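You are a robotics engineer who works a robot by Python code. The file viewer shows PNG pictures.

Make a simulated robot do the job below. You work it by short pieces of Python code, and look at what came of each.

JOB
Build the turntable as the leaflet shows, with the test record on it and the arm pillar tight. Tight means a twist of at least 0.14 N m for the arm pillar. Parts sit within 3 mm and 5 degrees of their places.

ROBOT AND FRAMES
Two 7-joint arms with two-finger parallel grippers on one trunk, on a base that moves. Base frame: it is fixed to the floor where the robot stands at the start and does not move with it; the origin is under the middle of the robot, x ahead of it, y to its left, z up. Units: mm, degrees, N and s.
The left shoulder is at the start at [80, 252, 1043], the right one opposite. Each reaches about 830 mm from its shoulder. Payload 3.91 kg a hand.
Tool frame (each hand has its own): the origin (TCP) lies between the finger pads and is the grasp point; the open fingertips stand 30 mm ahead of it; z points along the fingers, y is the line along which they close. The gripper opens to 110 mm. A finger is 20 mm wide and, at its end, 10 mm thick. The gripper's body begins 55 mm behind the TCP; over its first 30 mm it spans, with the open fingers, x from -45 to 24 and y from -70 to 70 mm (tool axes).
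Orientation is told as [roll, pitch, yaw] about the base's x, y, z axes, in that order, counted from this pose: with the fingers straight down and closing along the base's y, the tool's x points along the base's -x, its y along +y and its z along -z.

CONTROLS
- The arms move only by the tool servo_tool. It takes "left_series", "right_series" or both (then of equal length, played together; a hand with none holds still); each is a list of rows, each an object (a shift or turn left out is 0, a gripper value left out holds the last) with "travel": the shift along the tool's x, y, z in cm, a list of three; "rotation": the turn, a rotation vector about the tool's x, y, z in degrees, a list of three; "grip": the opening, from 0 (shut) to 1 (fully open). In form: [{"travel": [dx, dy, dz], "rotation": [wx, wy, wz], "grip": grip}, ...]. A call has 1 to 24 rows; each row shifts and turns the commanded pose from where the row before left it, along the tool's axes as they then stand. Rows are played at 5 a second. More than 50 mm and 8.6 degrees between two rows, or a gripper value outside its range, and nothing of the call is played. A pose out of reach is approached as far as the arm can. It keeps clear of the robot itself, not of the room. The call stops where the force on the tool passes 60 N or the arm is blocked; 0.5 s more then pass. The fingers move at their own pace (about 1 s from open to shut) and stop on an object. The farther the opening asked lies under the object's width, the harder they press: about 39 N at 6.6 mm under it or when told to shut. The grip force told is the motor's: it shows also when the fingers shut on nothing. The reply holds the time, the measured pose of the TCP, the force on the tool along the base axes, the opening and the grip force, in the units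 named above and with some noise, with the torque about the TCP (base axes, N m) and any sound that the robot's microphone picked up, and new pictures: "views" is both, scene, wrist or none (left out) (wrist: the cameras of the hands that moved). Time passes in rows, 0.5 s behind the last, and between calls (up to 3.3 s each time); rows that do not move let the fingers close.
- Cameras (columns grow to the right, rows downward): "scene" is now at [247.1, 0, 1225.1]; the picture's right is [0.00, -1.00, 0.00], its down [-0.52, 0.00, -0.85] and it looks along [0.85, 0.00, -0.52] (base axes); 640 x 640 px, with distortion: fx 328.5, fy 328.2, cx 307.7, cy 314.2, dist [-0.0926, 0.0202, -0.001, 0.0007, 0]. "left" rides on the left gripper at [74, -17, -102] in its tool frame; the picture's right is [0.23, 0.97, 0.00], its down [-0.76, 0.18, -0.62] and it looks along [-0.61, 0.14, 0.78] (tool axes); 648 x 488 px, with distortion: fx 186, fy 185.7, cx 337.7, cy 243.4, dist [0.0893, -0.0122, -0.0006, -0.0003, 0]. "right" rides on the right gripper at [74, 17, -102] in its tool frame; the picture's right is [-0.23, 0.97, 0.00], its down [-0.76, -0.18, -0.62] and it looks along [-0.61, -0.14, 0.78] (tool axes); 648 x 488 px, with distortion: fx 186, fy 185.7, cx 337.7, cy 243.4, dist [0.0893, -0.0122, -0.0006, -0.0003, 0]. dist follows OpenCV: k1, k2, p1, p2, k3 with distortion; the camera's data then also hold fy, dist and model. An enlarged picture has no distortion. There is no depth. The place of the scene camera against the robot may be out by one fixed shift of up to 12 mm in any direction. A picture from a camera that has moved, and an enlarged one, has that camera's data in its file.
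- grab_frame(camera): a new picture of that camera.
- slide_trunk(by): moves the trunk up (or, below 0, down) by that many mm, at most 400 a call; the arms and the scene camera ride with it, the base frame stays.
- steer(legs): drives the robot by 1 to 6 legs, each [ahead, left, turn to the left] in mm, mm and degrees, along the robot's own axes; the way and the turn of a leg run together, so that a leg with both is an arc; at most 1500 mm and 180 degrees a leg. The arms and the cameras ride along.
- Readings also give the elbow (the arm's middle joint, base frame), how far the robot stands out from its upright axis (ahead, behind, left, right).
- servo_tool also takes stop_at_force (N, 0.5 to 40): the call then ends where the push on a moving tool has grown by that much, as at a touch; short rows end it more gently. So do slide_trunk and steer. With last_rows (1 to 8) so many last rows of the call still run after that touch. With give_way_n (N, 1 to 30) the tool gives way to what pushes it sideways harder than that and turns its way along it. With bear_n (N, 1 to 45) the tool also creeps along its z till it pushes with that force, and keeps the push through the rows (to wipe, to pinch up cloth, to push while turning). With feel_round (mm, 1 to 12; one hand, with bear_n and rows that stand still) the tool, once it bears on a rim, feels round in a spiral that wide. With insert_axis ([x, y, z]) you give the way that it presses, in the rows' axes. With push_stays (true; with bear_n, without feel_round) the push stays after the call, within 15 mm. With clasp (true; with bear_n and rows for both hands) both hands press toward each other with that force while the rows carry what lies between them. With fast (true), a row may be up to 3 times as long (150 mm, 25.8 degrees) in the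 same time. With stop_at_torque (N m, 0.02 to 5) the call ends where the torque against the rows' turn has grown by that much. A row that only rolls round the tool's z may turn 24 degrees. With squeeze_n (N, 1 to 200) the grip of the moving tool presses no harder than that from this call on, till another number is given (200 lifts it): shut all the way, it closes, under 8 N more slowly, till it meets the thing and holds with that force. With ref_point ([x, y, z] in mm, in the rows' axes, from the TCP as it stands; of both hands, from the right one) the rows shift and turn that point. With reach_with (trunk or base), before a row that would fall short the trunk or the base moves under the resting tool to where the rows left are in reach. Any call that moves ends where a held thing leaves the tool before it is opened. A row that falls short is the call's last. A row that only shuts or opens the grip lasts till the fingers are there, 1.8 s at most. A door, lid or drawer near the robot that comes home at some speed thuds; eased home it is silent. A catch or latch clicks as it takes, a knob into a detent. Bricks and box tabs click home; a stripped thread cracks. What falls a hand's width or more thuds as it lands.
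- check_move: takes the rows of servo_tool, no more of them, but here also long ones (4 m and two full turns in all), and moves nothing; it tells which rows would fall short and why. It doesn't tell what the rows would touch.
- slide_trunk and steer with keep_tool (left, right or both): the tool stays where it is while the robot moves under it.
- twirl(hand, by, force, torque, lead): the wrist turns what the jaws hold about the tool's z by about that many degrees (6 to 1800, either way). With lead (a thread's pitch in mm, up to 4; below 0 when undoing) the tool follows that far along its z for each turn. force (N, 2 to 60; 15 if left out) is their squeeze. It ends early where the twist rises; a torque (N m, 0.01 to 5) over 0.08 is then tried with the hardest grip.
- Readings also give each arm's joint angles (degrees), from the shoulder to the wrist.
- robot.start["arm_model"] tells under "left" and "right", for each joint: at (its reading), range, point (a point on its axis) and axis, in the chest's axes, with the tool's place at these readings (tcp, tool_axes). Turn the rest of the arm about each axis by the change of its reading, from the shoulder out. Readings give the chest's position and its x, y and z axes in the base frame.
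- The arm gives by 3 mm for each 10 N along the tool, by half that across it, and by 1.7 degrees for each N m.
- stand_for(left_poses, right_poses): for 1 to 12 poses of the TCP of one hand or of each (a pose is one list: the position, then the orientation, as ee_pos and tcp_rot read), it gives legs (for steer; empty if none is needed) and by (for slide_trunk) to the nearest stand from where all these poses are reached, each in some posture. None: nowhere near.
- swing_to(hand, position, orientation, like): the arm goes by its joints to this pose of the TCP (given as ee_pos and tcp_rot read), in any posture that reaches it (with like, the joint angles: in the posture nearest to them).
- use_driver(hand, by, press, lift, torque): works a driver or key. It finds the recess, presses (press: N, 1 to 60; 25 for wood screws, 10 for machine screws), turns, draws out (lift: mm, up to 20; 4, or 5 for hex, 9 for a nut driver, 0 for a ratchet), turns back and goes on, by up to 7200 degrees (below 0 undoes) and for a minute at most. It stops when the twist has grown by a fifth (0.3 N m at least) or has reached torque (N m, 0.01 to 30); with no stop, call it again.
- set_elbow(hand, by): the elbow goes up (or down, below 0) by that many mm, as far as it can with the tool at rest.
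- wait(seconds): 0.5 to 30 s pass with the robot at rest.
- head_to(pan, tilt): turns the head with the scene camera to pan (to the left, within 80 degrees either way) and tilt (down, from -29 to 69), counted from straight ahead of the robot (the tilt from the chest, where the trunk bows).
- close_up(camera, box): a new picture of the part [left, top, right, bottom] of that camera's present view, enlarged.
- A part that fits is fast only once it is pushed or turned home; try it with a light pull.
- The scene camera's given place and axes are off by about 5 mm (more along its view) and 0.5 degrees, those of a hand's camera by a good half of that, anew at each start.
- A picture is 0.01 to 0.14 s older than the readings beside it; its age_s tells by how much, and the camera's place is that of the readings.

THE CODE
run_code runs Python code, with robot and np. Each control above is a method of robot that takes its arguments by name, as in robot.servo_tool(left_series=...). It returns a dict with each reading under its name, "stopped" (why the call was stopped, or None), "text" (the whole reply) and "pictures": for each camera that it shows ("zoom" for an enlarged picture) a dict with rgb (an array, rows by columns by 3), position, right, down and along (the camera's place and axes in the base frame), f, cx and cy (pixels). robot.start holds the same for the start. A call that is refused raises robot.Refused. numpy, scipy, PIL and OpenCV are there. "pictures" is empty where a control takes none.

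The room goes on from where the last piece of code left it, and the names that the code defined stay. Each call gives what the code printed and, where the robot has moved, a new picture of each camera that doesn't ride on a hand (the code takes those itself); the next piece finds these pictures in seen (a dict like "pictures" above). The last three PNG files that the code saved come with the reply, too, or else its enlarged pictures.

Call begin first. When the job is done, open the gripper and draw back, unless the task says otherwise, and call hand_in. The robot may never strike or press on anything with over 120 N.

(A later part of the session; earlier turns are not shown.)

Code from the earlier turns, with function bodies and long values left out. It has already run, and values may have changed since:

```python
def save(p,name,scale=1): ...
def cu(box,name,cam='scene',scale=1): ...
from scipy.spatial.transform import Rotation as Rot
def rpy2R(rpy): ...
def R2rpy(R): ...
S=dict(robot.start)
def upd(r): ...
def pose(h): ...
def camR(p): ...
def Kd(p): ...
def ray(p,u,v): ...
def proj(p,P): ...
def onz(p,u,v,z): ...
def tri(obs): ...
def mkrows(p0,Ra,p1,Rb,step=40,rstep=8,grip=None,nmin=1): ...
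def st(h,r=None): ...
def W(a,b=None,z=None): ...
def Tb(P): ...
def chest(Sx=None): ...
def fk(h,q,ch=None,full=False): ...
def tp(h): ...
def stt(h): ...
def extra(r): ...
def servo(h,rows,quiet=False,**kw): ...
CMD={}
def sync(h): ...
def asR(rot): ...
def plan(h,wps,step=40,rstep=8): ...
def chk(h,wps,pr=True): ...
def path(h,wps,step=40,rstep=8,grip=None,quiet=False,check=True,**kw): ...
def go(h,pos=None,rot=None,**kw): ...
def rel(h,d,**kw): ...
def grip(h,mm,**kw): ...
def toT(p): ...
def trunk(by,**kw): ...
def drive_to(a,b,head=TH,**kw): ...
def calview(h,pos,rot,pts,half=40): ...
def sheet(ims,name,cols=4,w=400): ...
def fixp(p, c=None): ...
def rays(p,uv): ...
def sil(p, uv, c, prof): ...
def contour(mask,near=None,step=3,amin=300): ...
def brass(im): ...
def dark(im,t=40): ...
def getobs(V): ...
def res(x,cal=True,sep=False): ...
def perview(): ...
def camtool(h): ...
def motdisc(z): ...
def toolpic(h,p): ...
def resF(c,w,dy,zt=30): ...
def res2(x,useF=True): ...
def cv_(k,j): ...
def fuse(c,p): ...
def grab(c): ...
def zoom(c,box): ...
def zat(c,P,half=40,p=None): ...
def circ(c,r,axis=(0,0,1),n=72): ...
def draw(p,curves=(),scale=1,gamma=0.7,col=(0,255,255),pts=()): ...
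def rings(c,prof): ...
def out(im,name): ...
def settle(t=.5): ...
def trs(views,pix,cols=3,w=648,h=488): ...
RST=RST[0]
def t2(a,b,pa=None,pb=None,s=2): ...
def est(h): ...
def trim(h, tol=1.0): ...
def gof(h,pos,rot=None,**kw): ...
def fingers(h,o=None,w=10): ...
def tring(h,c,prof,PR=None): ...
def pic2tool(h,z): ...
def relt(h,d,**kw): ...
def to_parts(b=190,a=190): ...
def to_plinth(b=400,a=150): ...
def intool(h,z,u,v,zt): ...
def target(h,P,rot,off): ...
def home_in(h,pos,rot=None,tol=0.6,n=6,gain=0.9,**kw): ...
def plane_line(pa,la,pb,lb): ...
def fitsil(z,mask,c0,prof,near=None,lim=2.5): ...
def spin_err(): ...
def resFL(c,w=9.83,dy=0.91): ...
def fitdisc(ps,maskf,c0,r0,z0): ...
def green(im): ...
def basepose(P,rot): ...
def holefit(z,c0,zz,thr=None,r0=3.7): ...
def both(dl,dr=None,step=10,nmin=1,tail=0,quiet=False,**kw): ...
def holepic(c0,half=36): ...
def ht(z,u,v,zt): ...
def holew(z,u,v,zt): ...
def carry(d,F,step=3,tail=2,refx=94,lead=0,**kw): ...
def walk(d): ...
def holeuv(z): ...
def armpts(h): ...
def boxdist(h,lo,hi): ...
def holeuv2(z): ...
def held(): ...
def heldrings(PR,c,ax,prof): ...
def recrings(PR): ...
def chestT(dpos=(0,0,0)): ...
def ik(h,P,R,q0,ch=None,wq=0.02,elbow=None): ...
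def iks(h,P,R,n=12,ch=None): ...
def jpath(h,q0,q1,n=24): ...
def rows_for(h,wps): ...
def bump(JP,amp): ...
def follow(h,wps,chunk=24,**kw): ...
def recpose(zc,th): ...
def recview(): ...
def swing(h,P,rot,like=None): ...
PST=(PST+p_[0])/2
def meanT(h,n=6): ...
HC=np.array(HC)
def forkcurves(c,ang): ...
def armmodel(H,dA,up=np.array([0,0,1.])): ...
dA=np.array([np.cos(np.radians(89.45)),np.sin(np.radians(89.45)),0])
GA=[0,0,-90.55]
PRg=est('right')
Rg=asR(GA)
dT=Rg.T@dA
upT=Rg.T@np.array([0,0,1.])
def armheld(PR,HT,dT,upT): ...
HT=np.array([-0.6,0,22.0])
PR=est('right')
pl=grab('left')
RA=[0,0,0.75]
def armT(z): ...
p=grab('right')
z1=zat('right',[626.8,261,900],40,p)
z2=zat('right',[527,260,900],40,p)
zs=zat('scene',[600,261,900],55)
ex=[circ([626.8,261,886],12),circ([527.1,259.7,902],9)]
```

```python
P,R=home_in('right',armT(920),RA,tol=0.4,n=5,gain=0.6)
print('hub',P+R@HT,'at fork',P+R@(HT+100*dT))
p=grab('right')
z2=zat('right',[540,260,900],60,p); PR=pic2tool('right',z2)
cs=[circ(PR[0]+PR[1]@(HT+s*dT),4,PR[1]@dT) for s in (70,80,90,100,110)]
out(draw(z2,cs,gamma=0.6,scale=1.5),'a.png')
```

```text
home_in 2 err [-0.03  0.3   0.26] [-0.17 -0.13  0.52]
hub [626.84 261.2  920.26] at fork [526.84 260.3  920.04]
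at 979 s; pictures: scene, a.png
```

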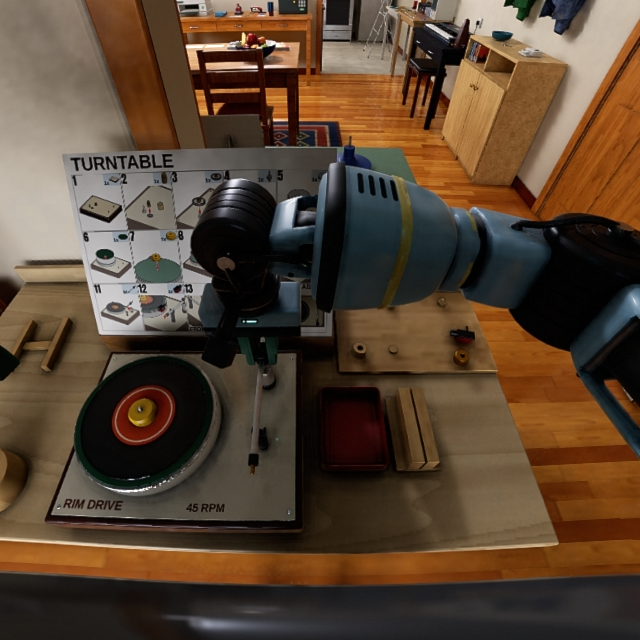

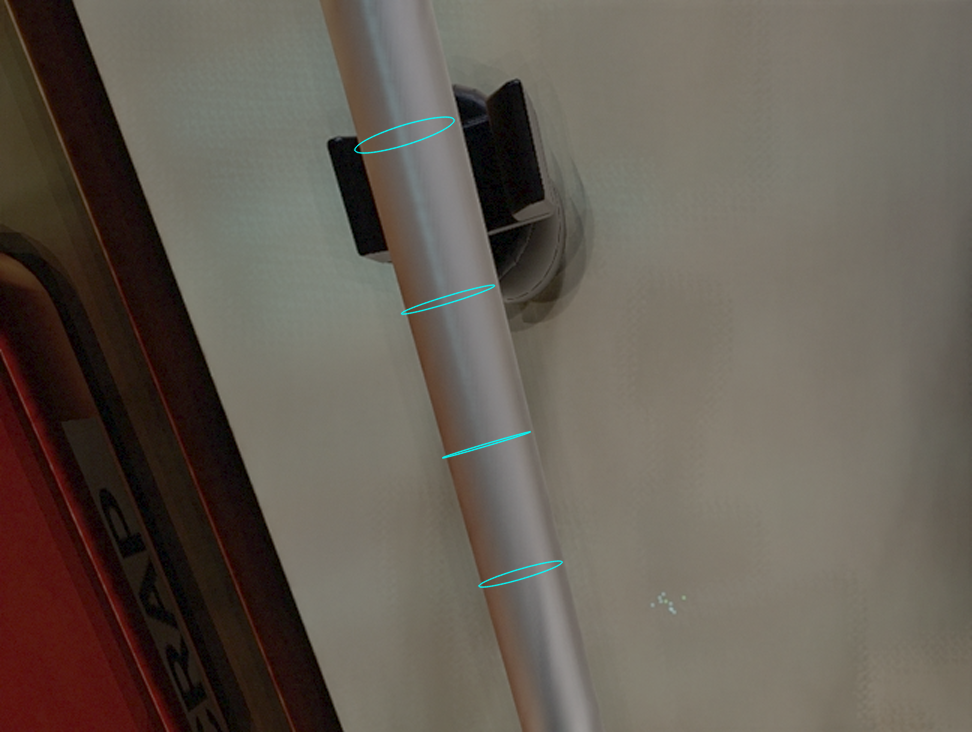

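```python
c,Rc=CMD['right']
go('right',c,Rot.from_euler('z',0.4,degrees=True).as_matrix()@Rc,check=False)
r=rel('right',[0,0,-12],step=1.2,stop_at_force=4); print(r['stopped']); settle(); stt('right')
P,R=est('right');print('hub',P+R@HT,'at fork',P+R@(HT+100*dT),R2rpy(R))
p=grab('right')
z1=zat('right',[626.8,261,900],40,p); z2=zat('right',[527,260,900],40,p)
sheet([draw(z,gamma=0.6) for z in (z1,z2)],'a.png',2,900)
```

```text
right: T [625.84 260.65 942.2 ] rpy [-0.1  0.   0.9] F [-0.6  -0.41 -0.2 ] Tq [0.02 0.01 0.02] open 18.8 gf 34.2 
right: T [626.47 260.33 930.5 ] rpy [-0.2 -0.   0.9] F [-0.06  0.51  0.  ] Tq [ 0.01 -0.03 -0.01] open 18.8 gf 33.9 
None
right: T [626.37 260.3  930.5 ] rpy [-0.2 -0.1  0.9] F [ 0.06 -0.51 -1.1 ] Tq [ 0.   -0.01 -0.01] open 18.8 gf 34.6 
hub [626.85 260.24 907.79] at fork [526.86 258.59 907.62] [-0.19 -0.1   0.95]
at 982 s; pictures: scene, a.png
```

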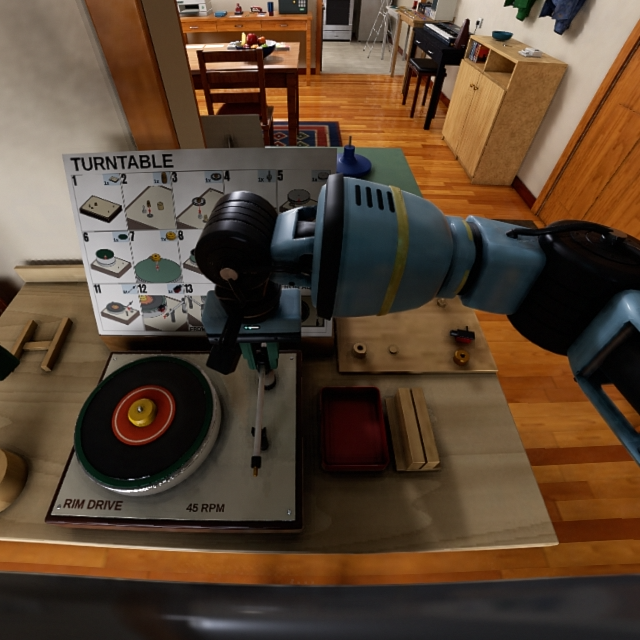

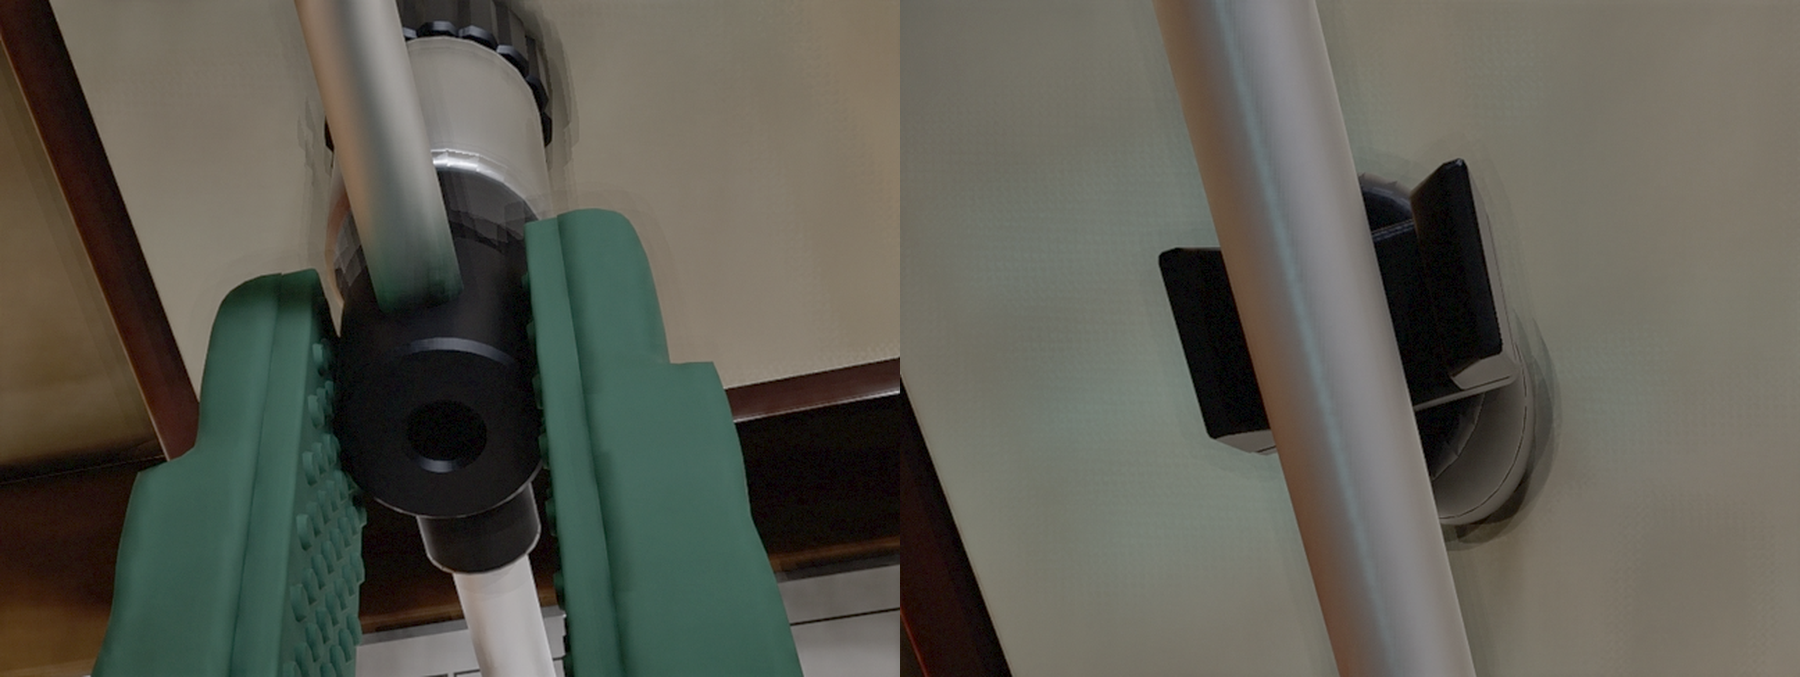

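```python
r=rel('right',[0,0.3,-16],step=1.0,stop_at_force=4); print(r['stopped']); settle(); stt('right')
P,R=est('right');print('hub',P+R@HT,'at fork',P+R@(HT+100*dT),R2rpy(R))
p=grab('right')
z1=zat('right',[626.8,261,900],40,p); z2=zat('right',[527,260,900],40,p)
sheet([draw(z,gamma=0.6) for z in (z1,z2)],'a.png',2,900)
zs=zat('scene',[580,261,895],55); out(draw(zs,scale=1.5),'b.png')
```

```text
>> stopped in row 14 (right hand): the force on the tool changed by as much as was asked; the commanded pose now lies on the row's line, as far along as the tool got
right: T [626.28 261.22 919.9 ] rpy [-0.1  0.   0.8] F [ 0.66 -0.41 -0.3 ] Tq [-0.02 -0.03 -0.02] open 18.8 gf 33.9 STOP:stopped in row 14 (right hand): the force on the tool changed by as much as was asked; the commanded pose now lies on the row's line, as far along as the tool got
stopped in row 14 (right hand): the force on the tool changed by as much as was asked; the commanded pose now lies on the row's line, as far along as the tool got
right: T [626.28 261.22 920.1 ] rpy [-0.1 -0.1  1.1] F [ 0.29 -1.17 -1.3 ] Tq [-0.02 -0.05  0.  ] open 18.8 gf 33.9 
hub [627.43 261.02 897.8 ] at fork [527.45 259.14 897.61] [-0.2  -0.11  1.08]
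at 985 s; pictures: scene, a.png, b.png
```

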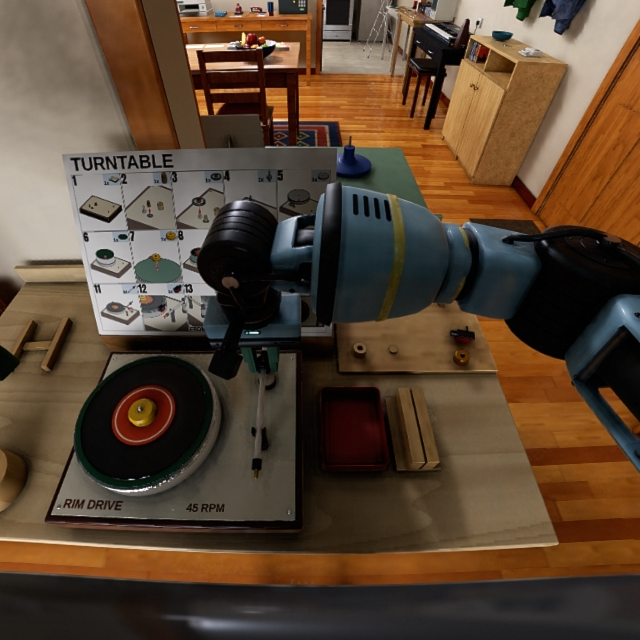

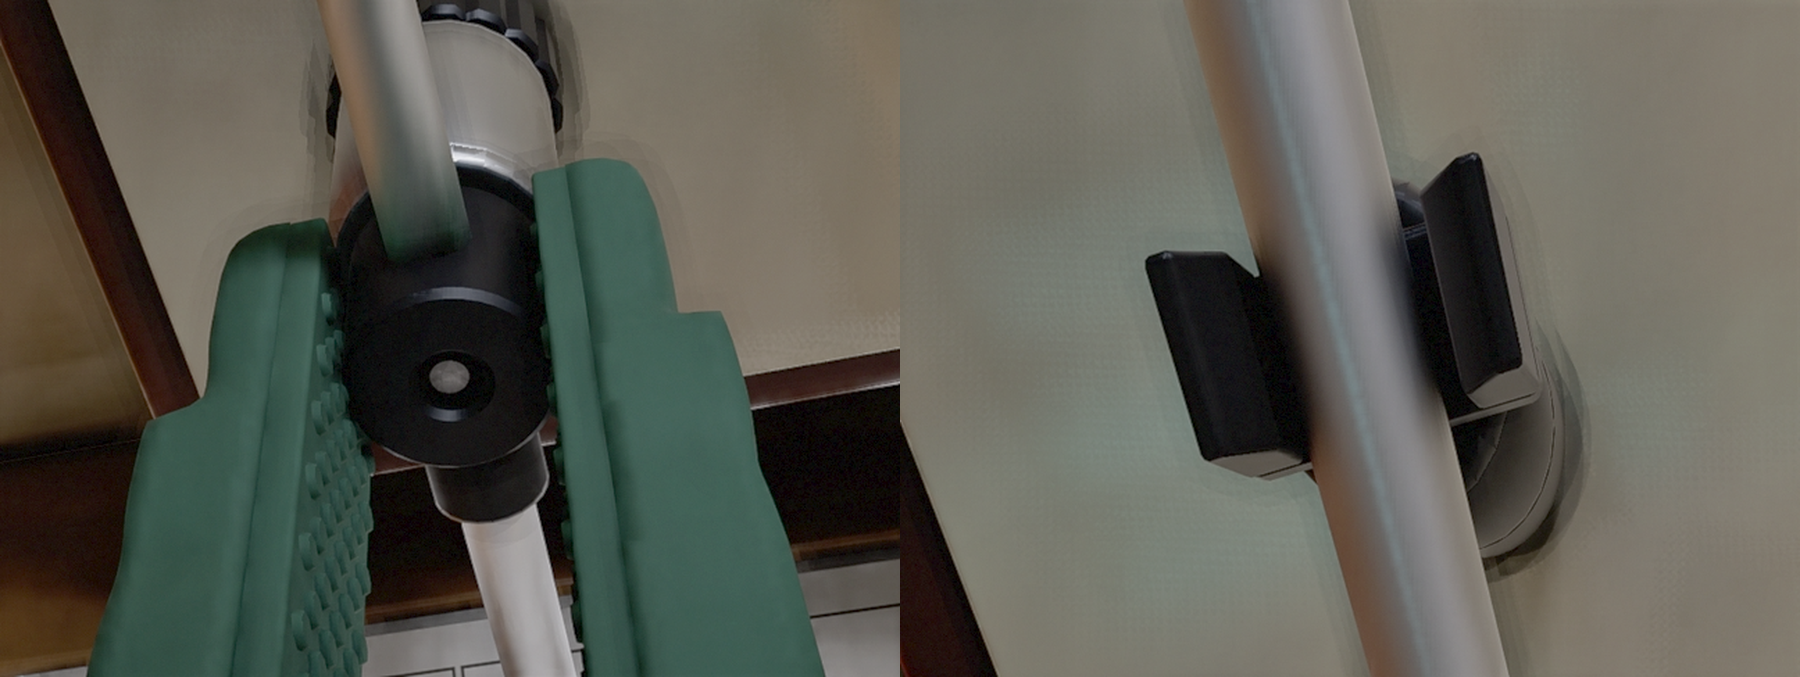

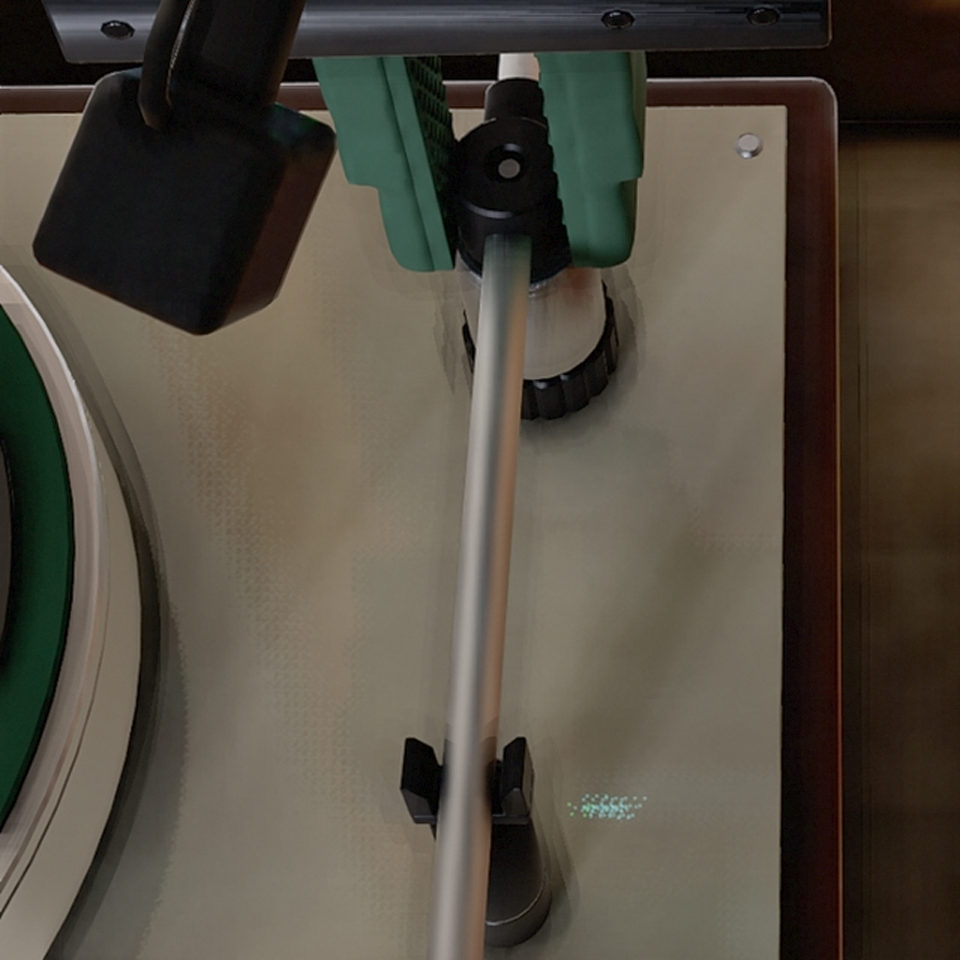

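```python
r=servo('right',[{}]*8,bear_n=9); print(r['text'][:600])
sync('right')
P,R=est('right');print('hub',P+R@HT,'at fork',P+R@(HT+100*dT),R2rpy(R))
p=grab('right')
z1=zat('right',[626.8,261,900],40,p); z2=zat('right',[527,260,900],40,p)
sheet([draw(z,gamma=0.6) for z in (z1,z2)],'a.png',2,900)
```

```text
right: T [625.99 260.18 918.1 ] rpy [-0.1  0.   0.9] F [ 2.25 -1.36  8.5 ] Tq [-0.02  0.05 -0.01] open 18.8 gf 34.2 
clock: 987.2
left_ee_pos: [653.4, 305.6, 1122.0]
left_tcp_rot: [0.1, 0.0, -38.6]
left_ft_force: [0.0, 0.2, -0.2]
left_mean force: [0.02, 0.11, 0.04]
left_ft_torque: [-0.02, -0.03, 0.01]
left_opening: 110.0
left_gripper_force: 0.1
left_joint angles: [152.6, 69.6, -98.7, 130.6, 117.4, -101.6, 43.4]
left_elbow: [585.8, 597.4, 1238.7]
right_ee_pos: [676.2, 48.1, 918.1]
right_tcp_rot: [-0.1, 0.0, -17.6]
right_ft_force: [1.7, -2.0, 8.5]
right_mean force: [1.34, -1.96, 7.74]
right_ft_torque: [0.0, 0.05, -0.01]
right_opening: 18.8
right_gripper_force: 34.2
right_joint angles: [107.1, 2.9, -88.5, 88.8,
hub [627.39 259.84 896.44] at fork [527.41 258.11 896.23] [-0.08 -0.12  0.99]
at 987 s; pictures: scene, a.png
```

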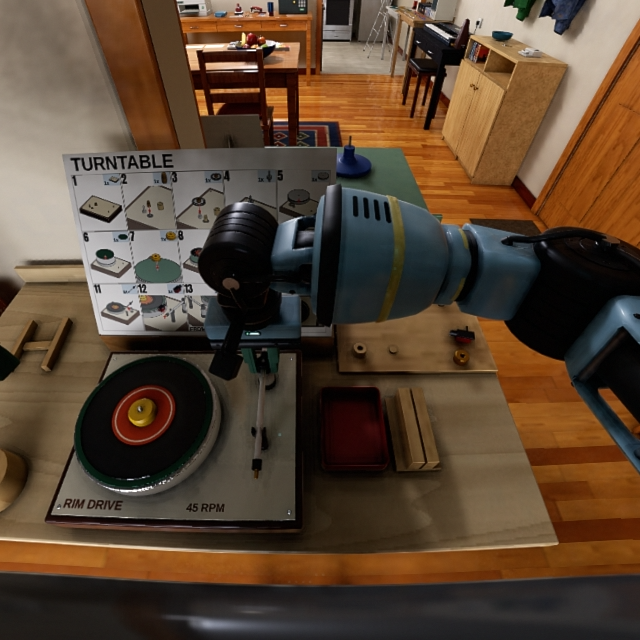

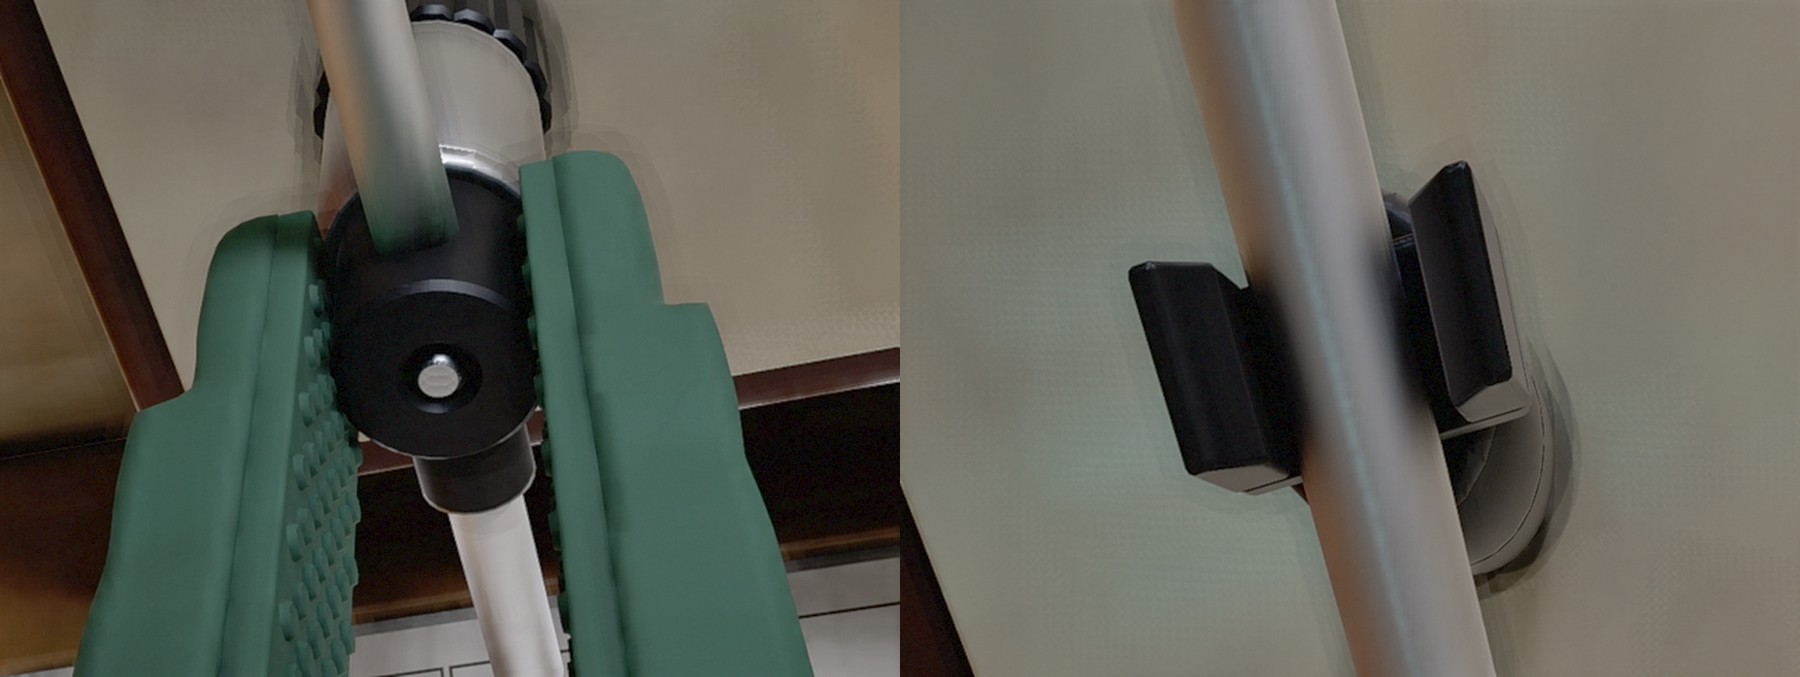

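```python
grip('right',36)
rel('right',[0,0,60],step=12); settle()
H1=np.array([626.85,260.9,896.2]); dB=np.array([-np.cos(np.radians(0.75)),-np.sin(np.radians(0.75)),0])
V3=[]
go('right',[520,240,965],[0,0,0],step=25); settle(); V3.append(zat('right',H1+150*dB,40))
go('right',[540,300,965],[0,0,0],step=25); settle(); V3.append(zat('right',H1+150*dB,40))
go('right',[480,220,950],[0,0,0],step=25); settle(); V3.append(zat('right',H1+150*dB,40))
sheet([draw(v,armmodel(H1,dB),gamma=0.6) for v in V3],'a.png',3,648)
sheet([draw(v,[],gamma=0.6) for v in V3],'b.png',3,648)
```

```text
right: T [625.93 260.37 918.3 ] rpy [-0.2  0.   1.1] F [0.73 0.35 0.3 ] Tq [-0.02  0.    0.02] open 35.7 gf 0.0 
right: T [624.7  261.22 974.2 ] rpy [-0.  -0.1  0.9] F [ 0.95 -0.32 -0.4 ] Tq [ 0.01 -0.04 -0.02] open 35.7 gf 0.0 
right: T [519.61 240.92 961.5 ] rpy [-0.  -0.4 -0.1] F [ 0.32  0.   -0.7 ] Tq [-0.02 -0.01 -0.04] open 35.7 gf 0.1 
right: T [538.79 301.44 961.  ] rpy [-0.1 -0.3 -0.1] F [ 0.25 -0.13 -0.1 ] Tq [ 0.01 -0.05  0.03] open 35.7 gf 0.0 
right: T [478.9  218.24 944.5 ] rpy [-0.1 -0.4  0. ] F [-0.51  0.25  0.  ] Tq [-0.01 -0.03  0.01] open 35.7 gf 0.0
at 995 s; pictures: scene, a.png, b.png
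```

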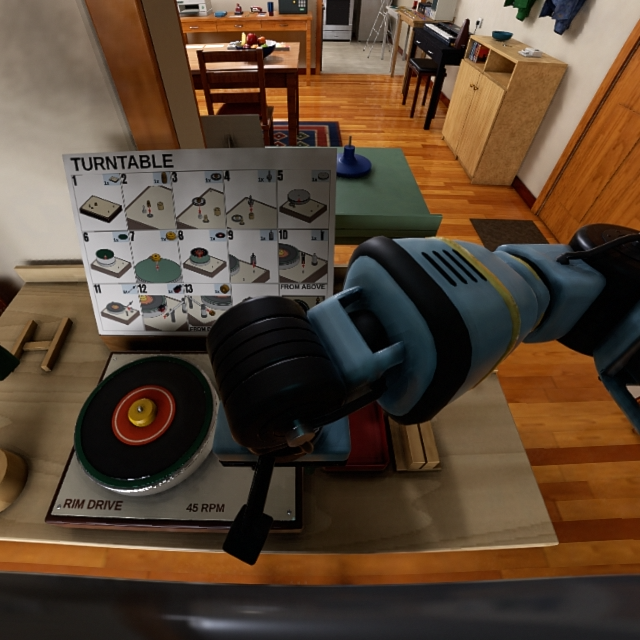

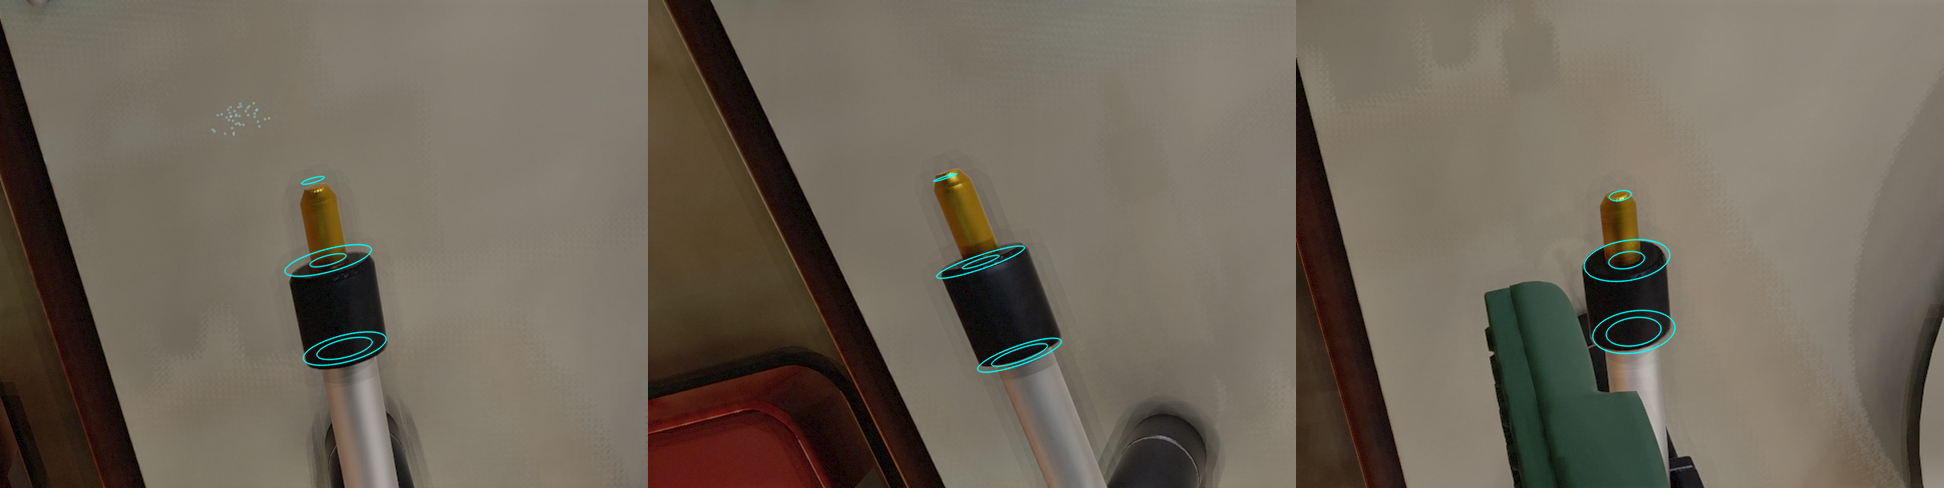

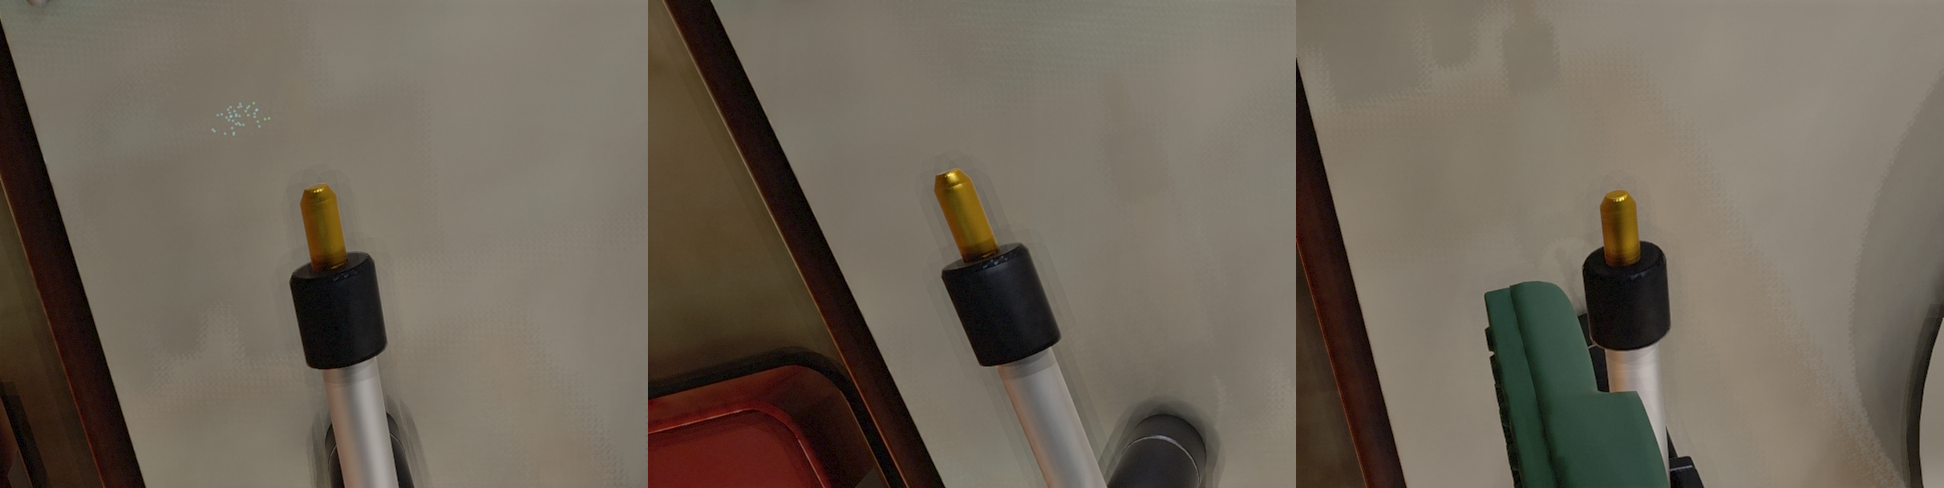

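```python
sync('right')
print(trs(V3,[(315,187),(949,174),(1617,195)]))
print(trs(V3,[(331,265),(984,258),(1624,261)]), H1+157*dB,H1+147*dB)
path('right',[([500,200,1000],[0,0,0]),([640,-40,980],[0,0,-50]),([745,-110,880],[0,0,-103.6])])
settle()
V4=[]
V4.append(zat('right',[746,-108,798],35))
go('right',[730,-165,870],[0,0,-103.6]); settle(); V4.append(zat('right',[746,-108,798],35))
go('right',[770,-60,850],[0,-25,-103.6]); settle(); V4.append(zat('right',[746,-108,798],35))
print(HC)
sheet([draw(v,[np.vstack([HC,HC[:1]])],gamma=0.55) for v in V4],'a.png',3,648)
```

```text
(array([470.4 , 258.91, 894.87]), array([0.62, 0.61, 0.23]))
(array([480.34, 259.15, 895.36]), array([0.53, 0.64, 0.37])) [469.86 258.84 896.2 ] [479.86 258.98 896.2 ]
right: T [ 745.44 -108.16  880.1 ] rpy [  -0.5    0.2 -103.6] F [-0.32  0.63  0.5 ] Tq [ 0.   -0.03 -0.02] open 35.7 gf 0.1 
right: T [ 731.78 -161.87  870.2 ] rpy [  -0.3    0.1 -103.4] F [-0.54  0.03  0.7 ] Tq [-0.01  0.01  0.  ] open 35.7 gf 0.1 
right: T [770.93 -57.97 849.9 ] rpy [  -0.2  -25.  -103.6] F [0.06 0.44 0.2 ] Tq [-0.02  0.02  0.02] open 35.7 gf 0.0 
[[ 757.66  -98.6   803.47]
 [ 749.81 -131.25  804.04]
 [ 732.87 -127.03  804.06]
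 [ 740.74  -94.45  804.48]]
at 1003 s; pictures: scene, a.png
```

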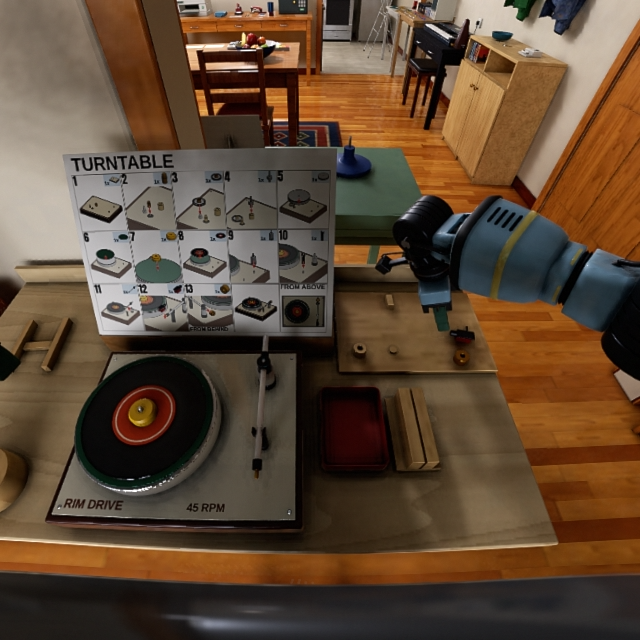

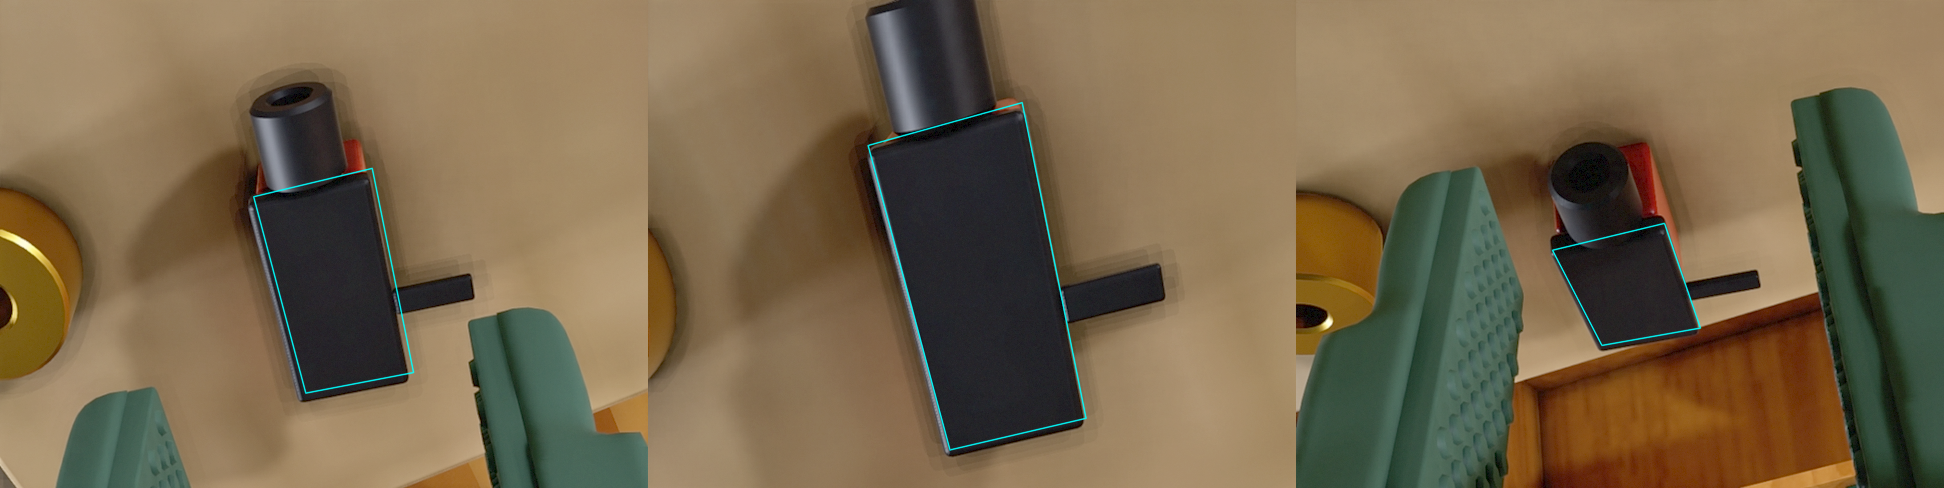

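```python
print('socket',tri([(V4[0],291,98),(V4[2],1590-1296,172)]))
cs=[[(370,178),(1023,111),(1666,224)],[(407,381),(1083,425),(1700,329)],[(302,400),(950,454),(1602,348)],[(251,208),(872,154),(1553,251)]]
HC2=[]
for c in cs:
    P,e=trs(V4,c); print(P,e); HC2.append(P)
HC2=np.array(HC2); hc=HC2.mean(0); ax=(HC2[0]+HC2[3]-HC2[1]-HC2[2]); print(hc,np.degrees(np.arctan2(ax[1],ax[0])),np.linalg.norm(ax)/2,np.linalg.norm(HC2[0]+HC2[1]-HC2[2]-HC2[3])/2)
print('lift tip',trs(V4,[(472,286),(1163,281),(1758,277)]))
def shellmodel(O,ax,up=np.array([0,0,1.]),dz=-2.5):
    # O: plate top centre at socket end
    n=np.cross(up,ax)
    C=[np.array([O+n*9,O-n*9,O-n*9-ax*34,O+n*9-ax*34,O+n*9])]
    c=O+up*dz
    C+=[circ(c,6,ax),circ(c+ax*12,6,ax),circ(c+ax*12,2.7,ax)]
    return C
axH=np.array([np.cos(np.radians(76.4)),np.sin(np.radians(76.4)),0])
OH=hc+axH*17
sheet([draw(v,shellmodel(OH,axH),gamma=0.55) for v in V4],'a.png',3,648)
```

```text
socket (array([751.52, -85.97, 799.51]), array([0.4, 0.4]))
[757.25 -99.68 803.14] [0.53 0.3  0.33]
[ 748.95 -132.18  803.83] [0.69 0.3  0.5 ]
[ 732.44 -127.63  804.42] [0.53 0.32 0.24]
[740.19 -95.65 804.09] [0.69 0.53 0.2 ]
[ 744.71 -113.78  803.87] 76.01691996700318 33.22482924459456 17.336320849387253
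lift tip (array([ 764.08, -121.68,  803.62]), array([0.47, 0.37, 0.12]))
at 1003 s; pictures: a.png
```

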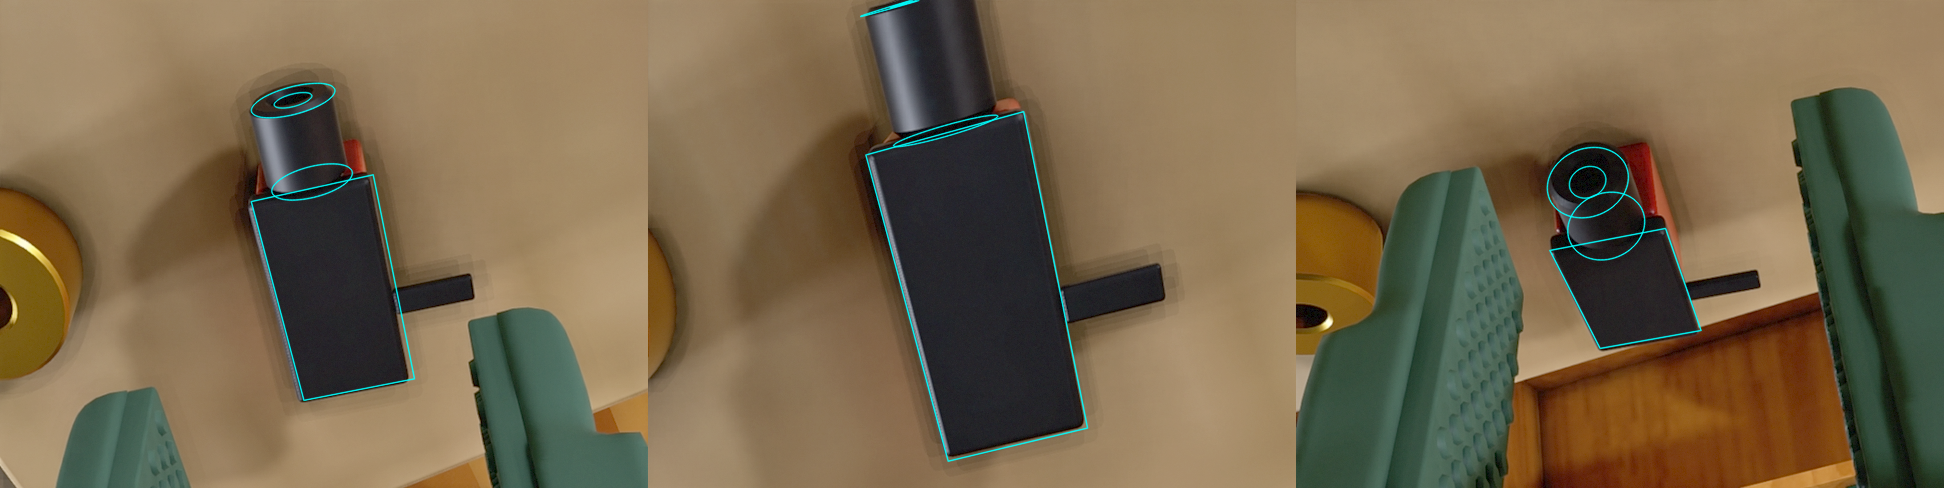

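```python
hc=np.array([745.0,-113.3,803.9]); axH=np.array([np.cos(np.radians(76.2)),np.sin(np.radians(76.2)),0]); OH=hc+axH*16.8
def shellmodel(O,ax,up=np.array([0,0,1.]),dz=-4):
    n=np.cross(up,ax)
    C=[np.array([O+n*8.8,O-n*8.8,O-n*8.8-ax*33.6,O+n*8.8-ax*33.6,O+n*8.8])]
    c=O+up*dz
    C+=[circ(c,6,ax),circ(c+ax*11.8,6,ax),circ(c+ax*11.8,2.7,ax)]
    return C
GH=[0,0,-103.8]; GP=hc+axH*11.3
path('right',[([765,-70,870],[0,-10,-103.8]),([GP[0],GP[1],860],GH)],grip=32/110); settle()
home_in('right',[GP[0],GP[1],842],GH,tol=0.5,gain=0.7)
r=rel('right',[0,0,-18],step=3,stop_at_force=4); settle()
home_in('right',[GP[0],GP[1],824],GH,tol=0.4,gain=0.6)
z=zat('right',OH,35); zs=zat('scene',OH,35)
sheet([draw(z,shellmodel(OH,axH),gamma=0.55),draw(zs)],'a.png',2,800)
```

```text
right: T [748.85 -99.43 858.3 ] rpy [  -0.3    0.1 -103.8] F [ 0.82  0.7  -1.  ] Tq [ 0.01 -0.04  0.  ] open 31.7 gf 0.0 
home_in 5 err [ 0.6  -1.87 -0.11] [   0.25    0.11 -103.74]
right: T [ 747.52 -103.35  823.2 ] rpy [   0.4    0.1 -103.8] F [-0.06 -0.44  0.1 ] Tq [-0.01 -0.01  0.01] open 31.7 gf 0.0 
home_in 5 err [-0.4  -0.26 -0.55] [  -0.04   -0.07 -103.59]
at 1018 s; pictures: scene, a.png
```

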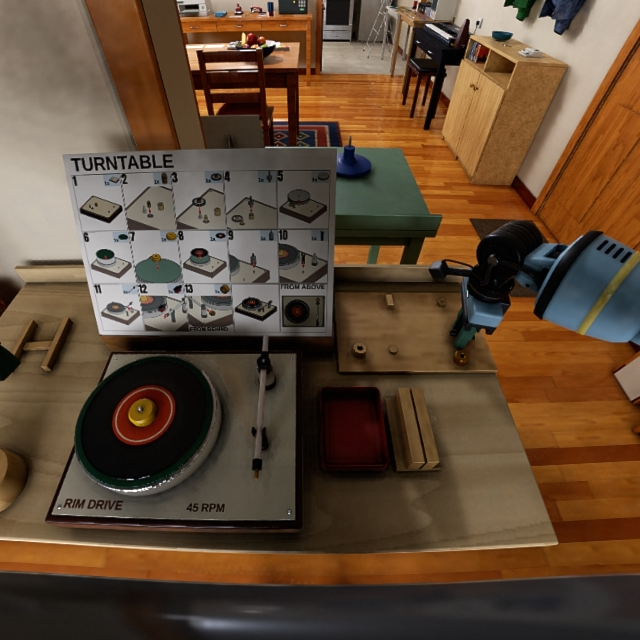

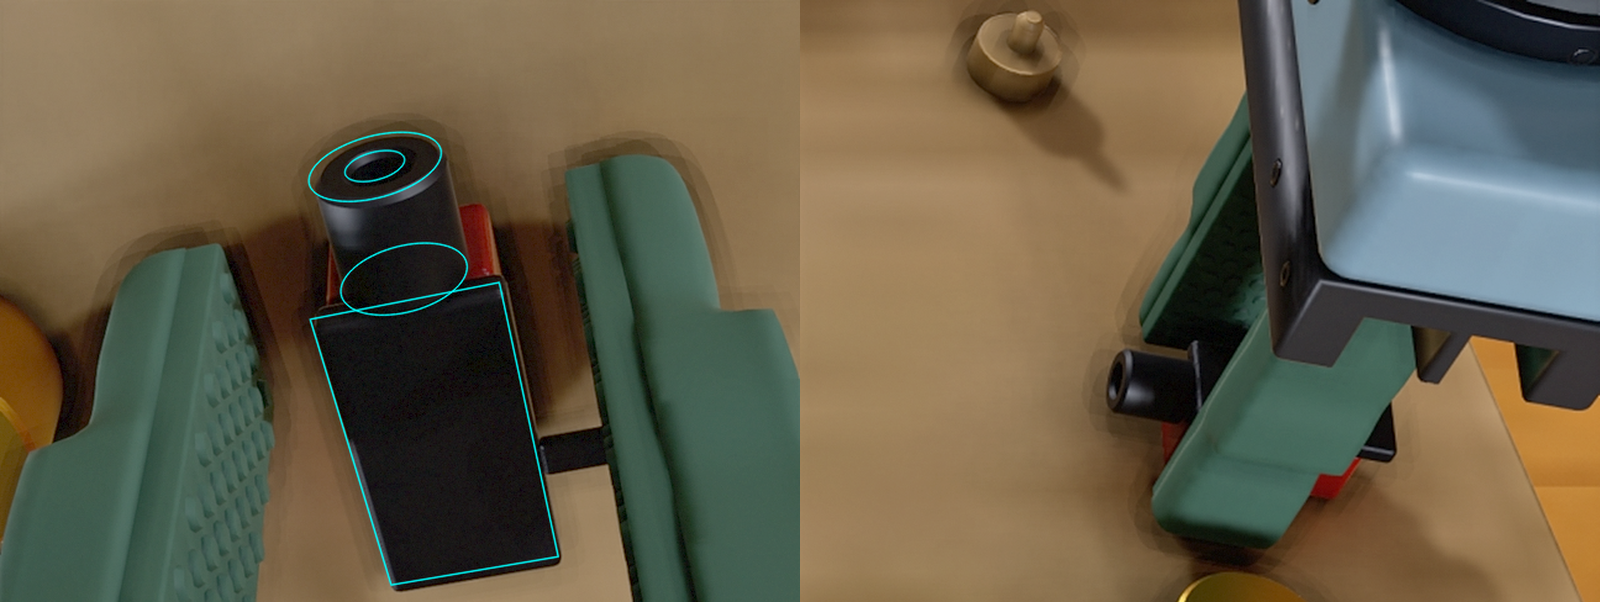

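```python
grip('right',0,squeeze_n=30); settle(); stt('right')
Ps=[est('right') for _ in range(1)]; P,R=Ps[0]
OT=R.T@(OH-P); aT=R.T@axH; uT=R.T@np.array([0,0,1.]); print(OT,aT,uT)
rel('right',[0,0,8],step=2); rel('right',[0,0,62],step=15); settle()
OT=np.array([5.6,0,19.9]); aT=np.array([1.,0,0]); uT=np.array([0,0,-1.])
def shellheld(PR): return shellmodel(PR[0]+PR[1]@OT,PR[1]@aT,PR[1]@uT)
PR=est('right'); z=zat('right',PR[0]+PR[1]@OT,30); zs=zat('scene',PR[0]+PR[1]@OT,35)
sheet([draw(z,shellheld(pic2tool('right',z)),gamma=0.5),draw(zs)],'a.png',2,900)
```

```text
right: T [ 748.06 -101.48  823.4 ] rpy [  -0.1    0.4 -103.6] F [-0.28 -0.41 -0.5 ] Tq [-0.01  0.01 -0.03] open 16.8 gf 26.2 
right: T [ 748.06 -101.48  823.4 ] rpy [  -0.1    0.4 -103.6] F [ 0.44 -0.06  0.5 ] Tq [0.   0.   0.01] open 16.8 gf 25.4 
[ 4.79 -0.25 19.55] [1.   0.   0.01] [ 0.01 -0.   -1.  ]
right: T [ 748.12 -101.04  831.5 ] rpy [   0.     0.3 -103.7] F [-0.47 -0.47 -0.2 ] Tq [-0.01 -0.01  0.  ] open 16.8 gf 26.8 
right: T [ 746.54 -102.31  895.8 ] rpy [  -0.2    0.4 -103.6] F [0.32 0.   1.  ] Tq [-0.03 -0.02  0.  ] open 16.8 gf 26.2
at 1023 s; pictures: scene, a.png
```

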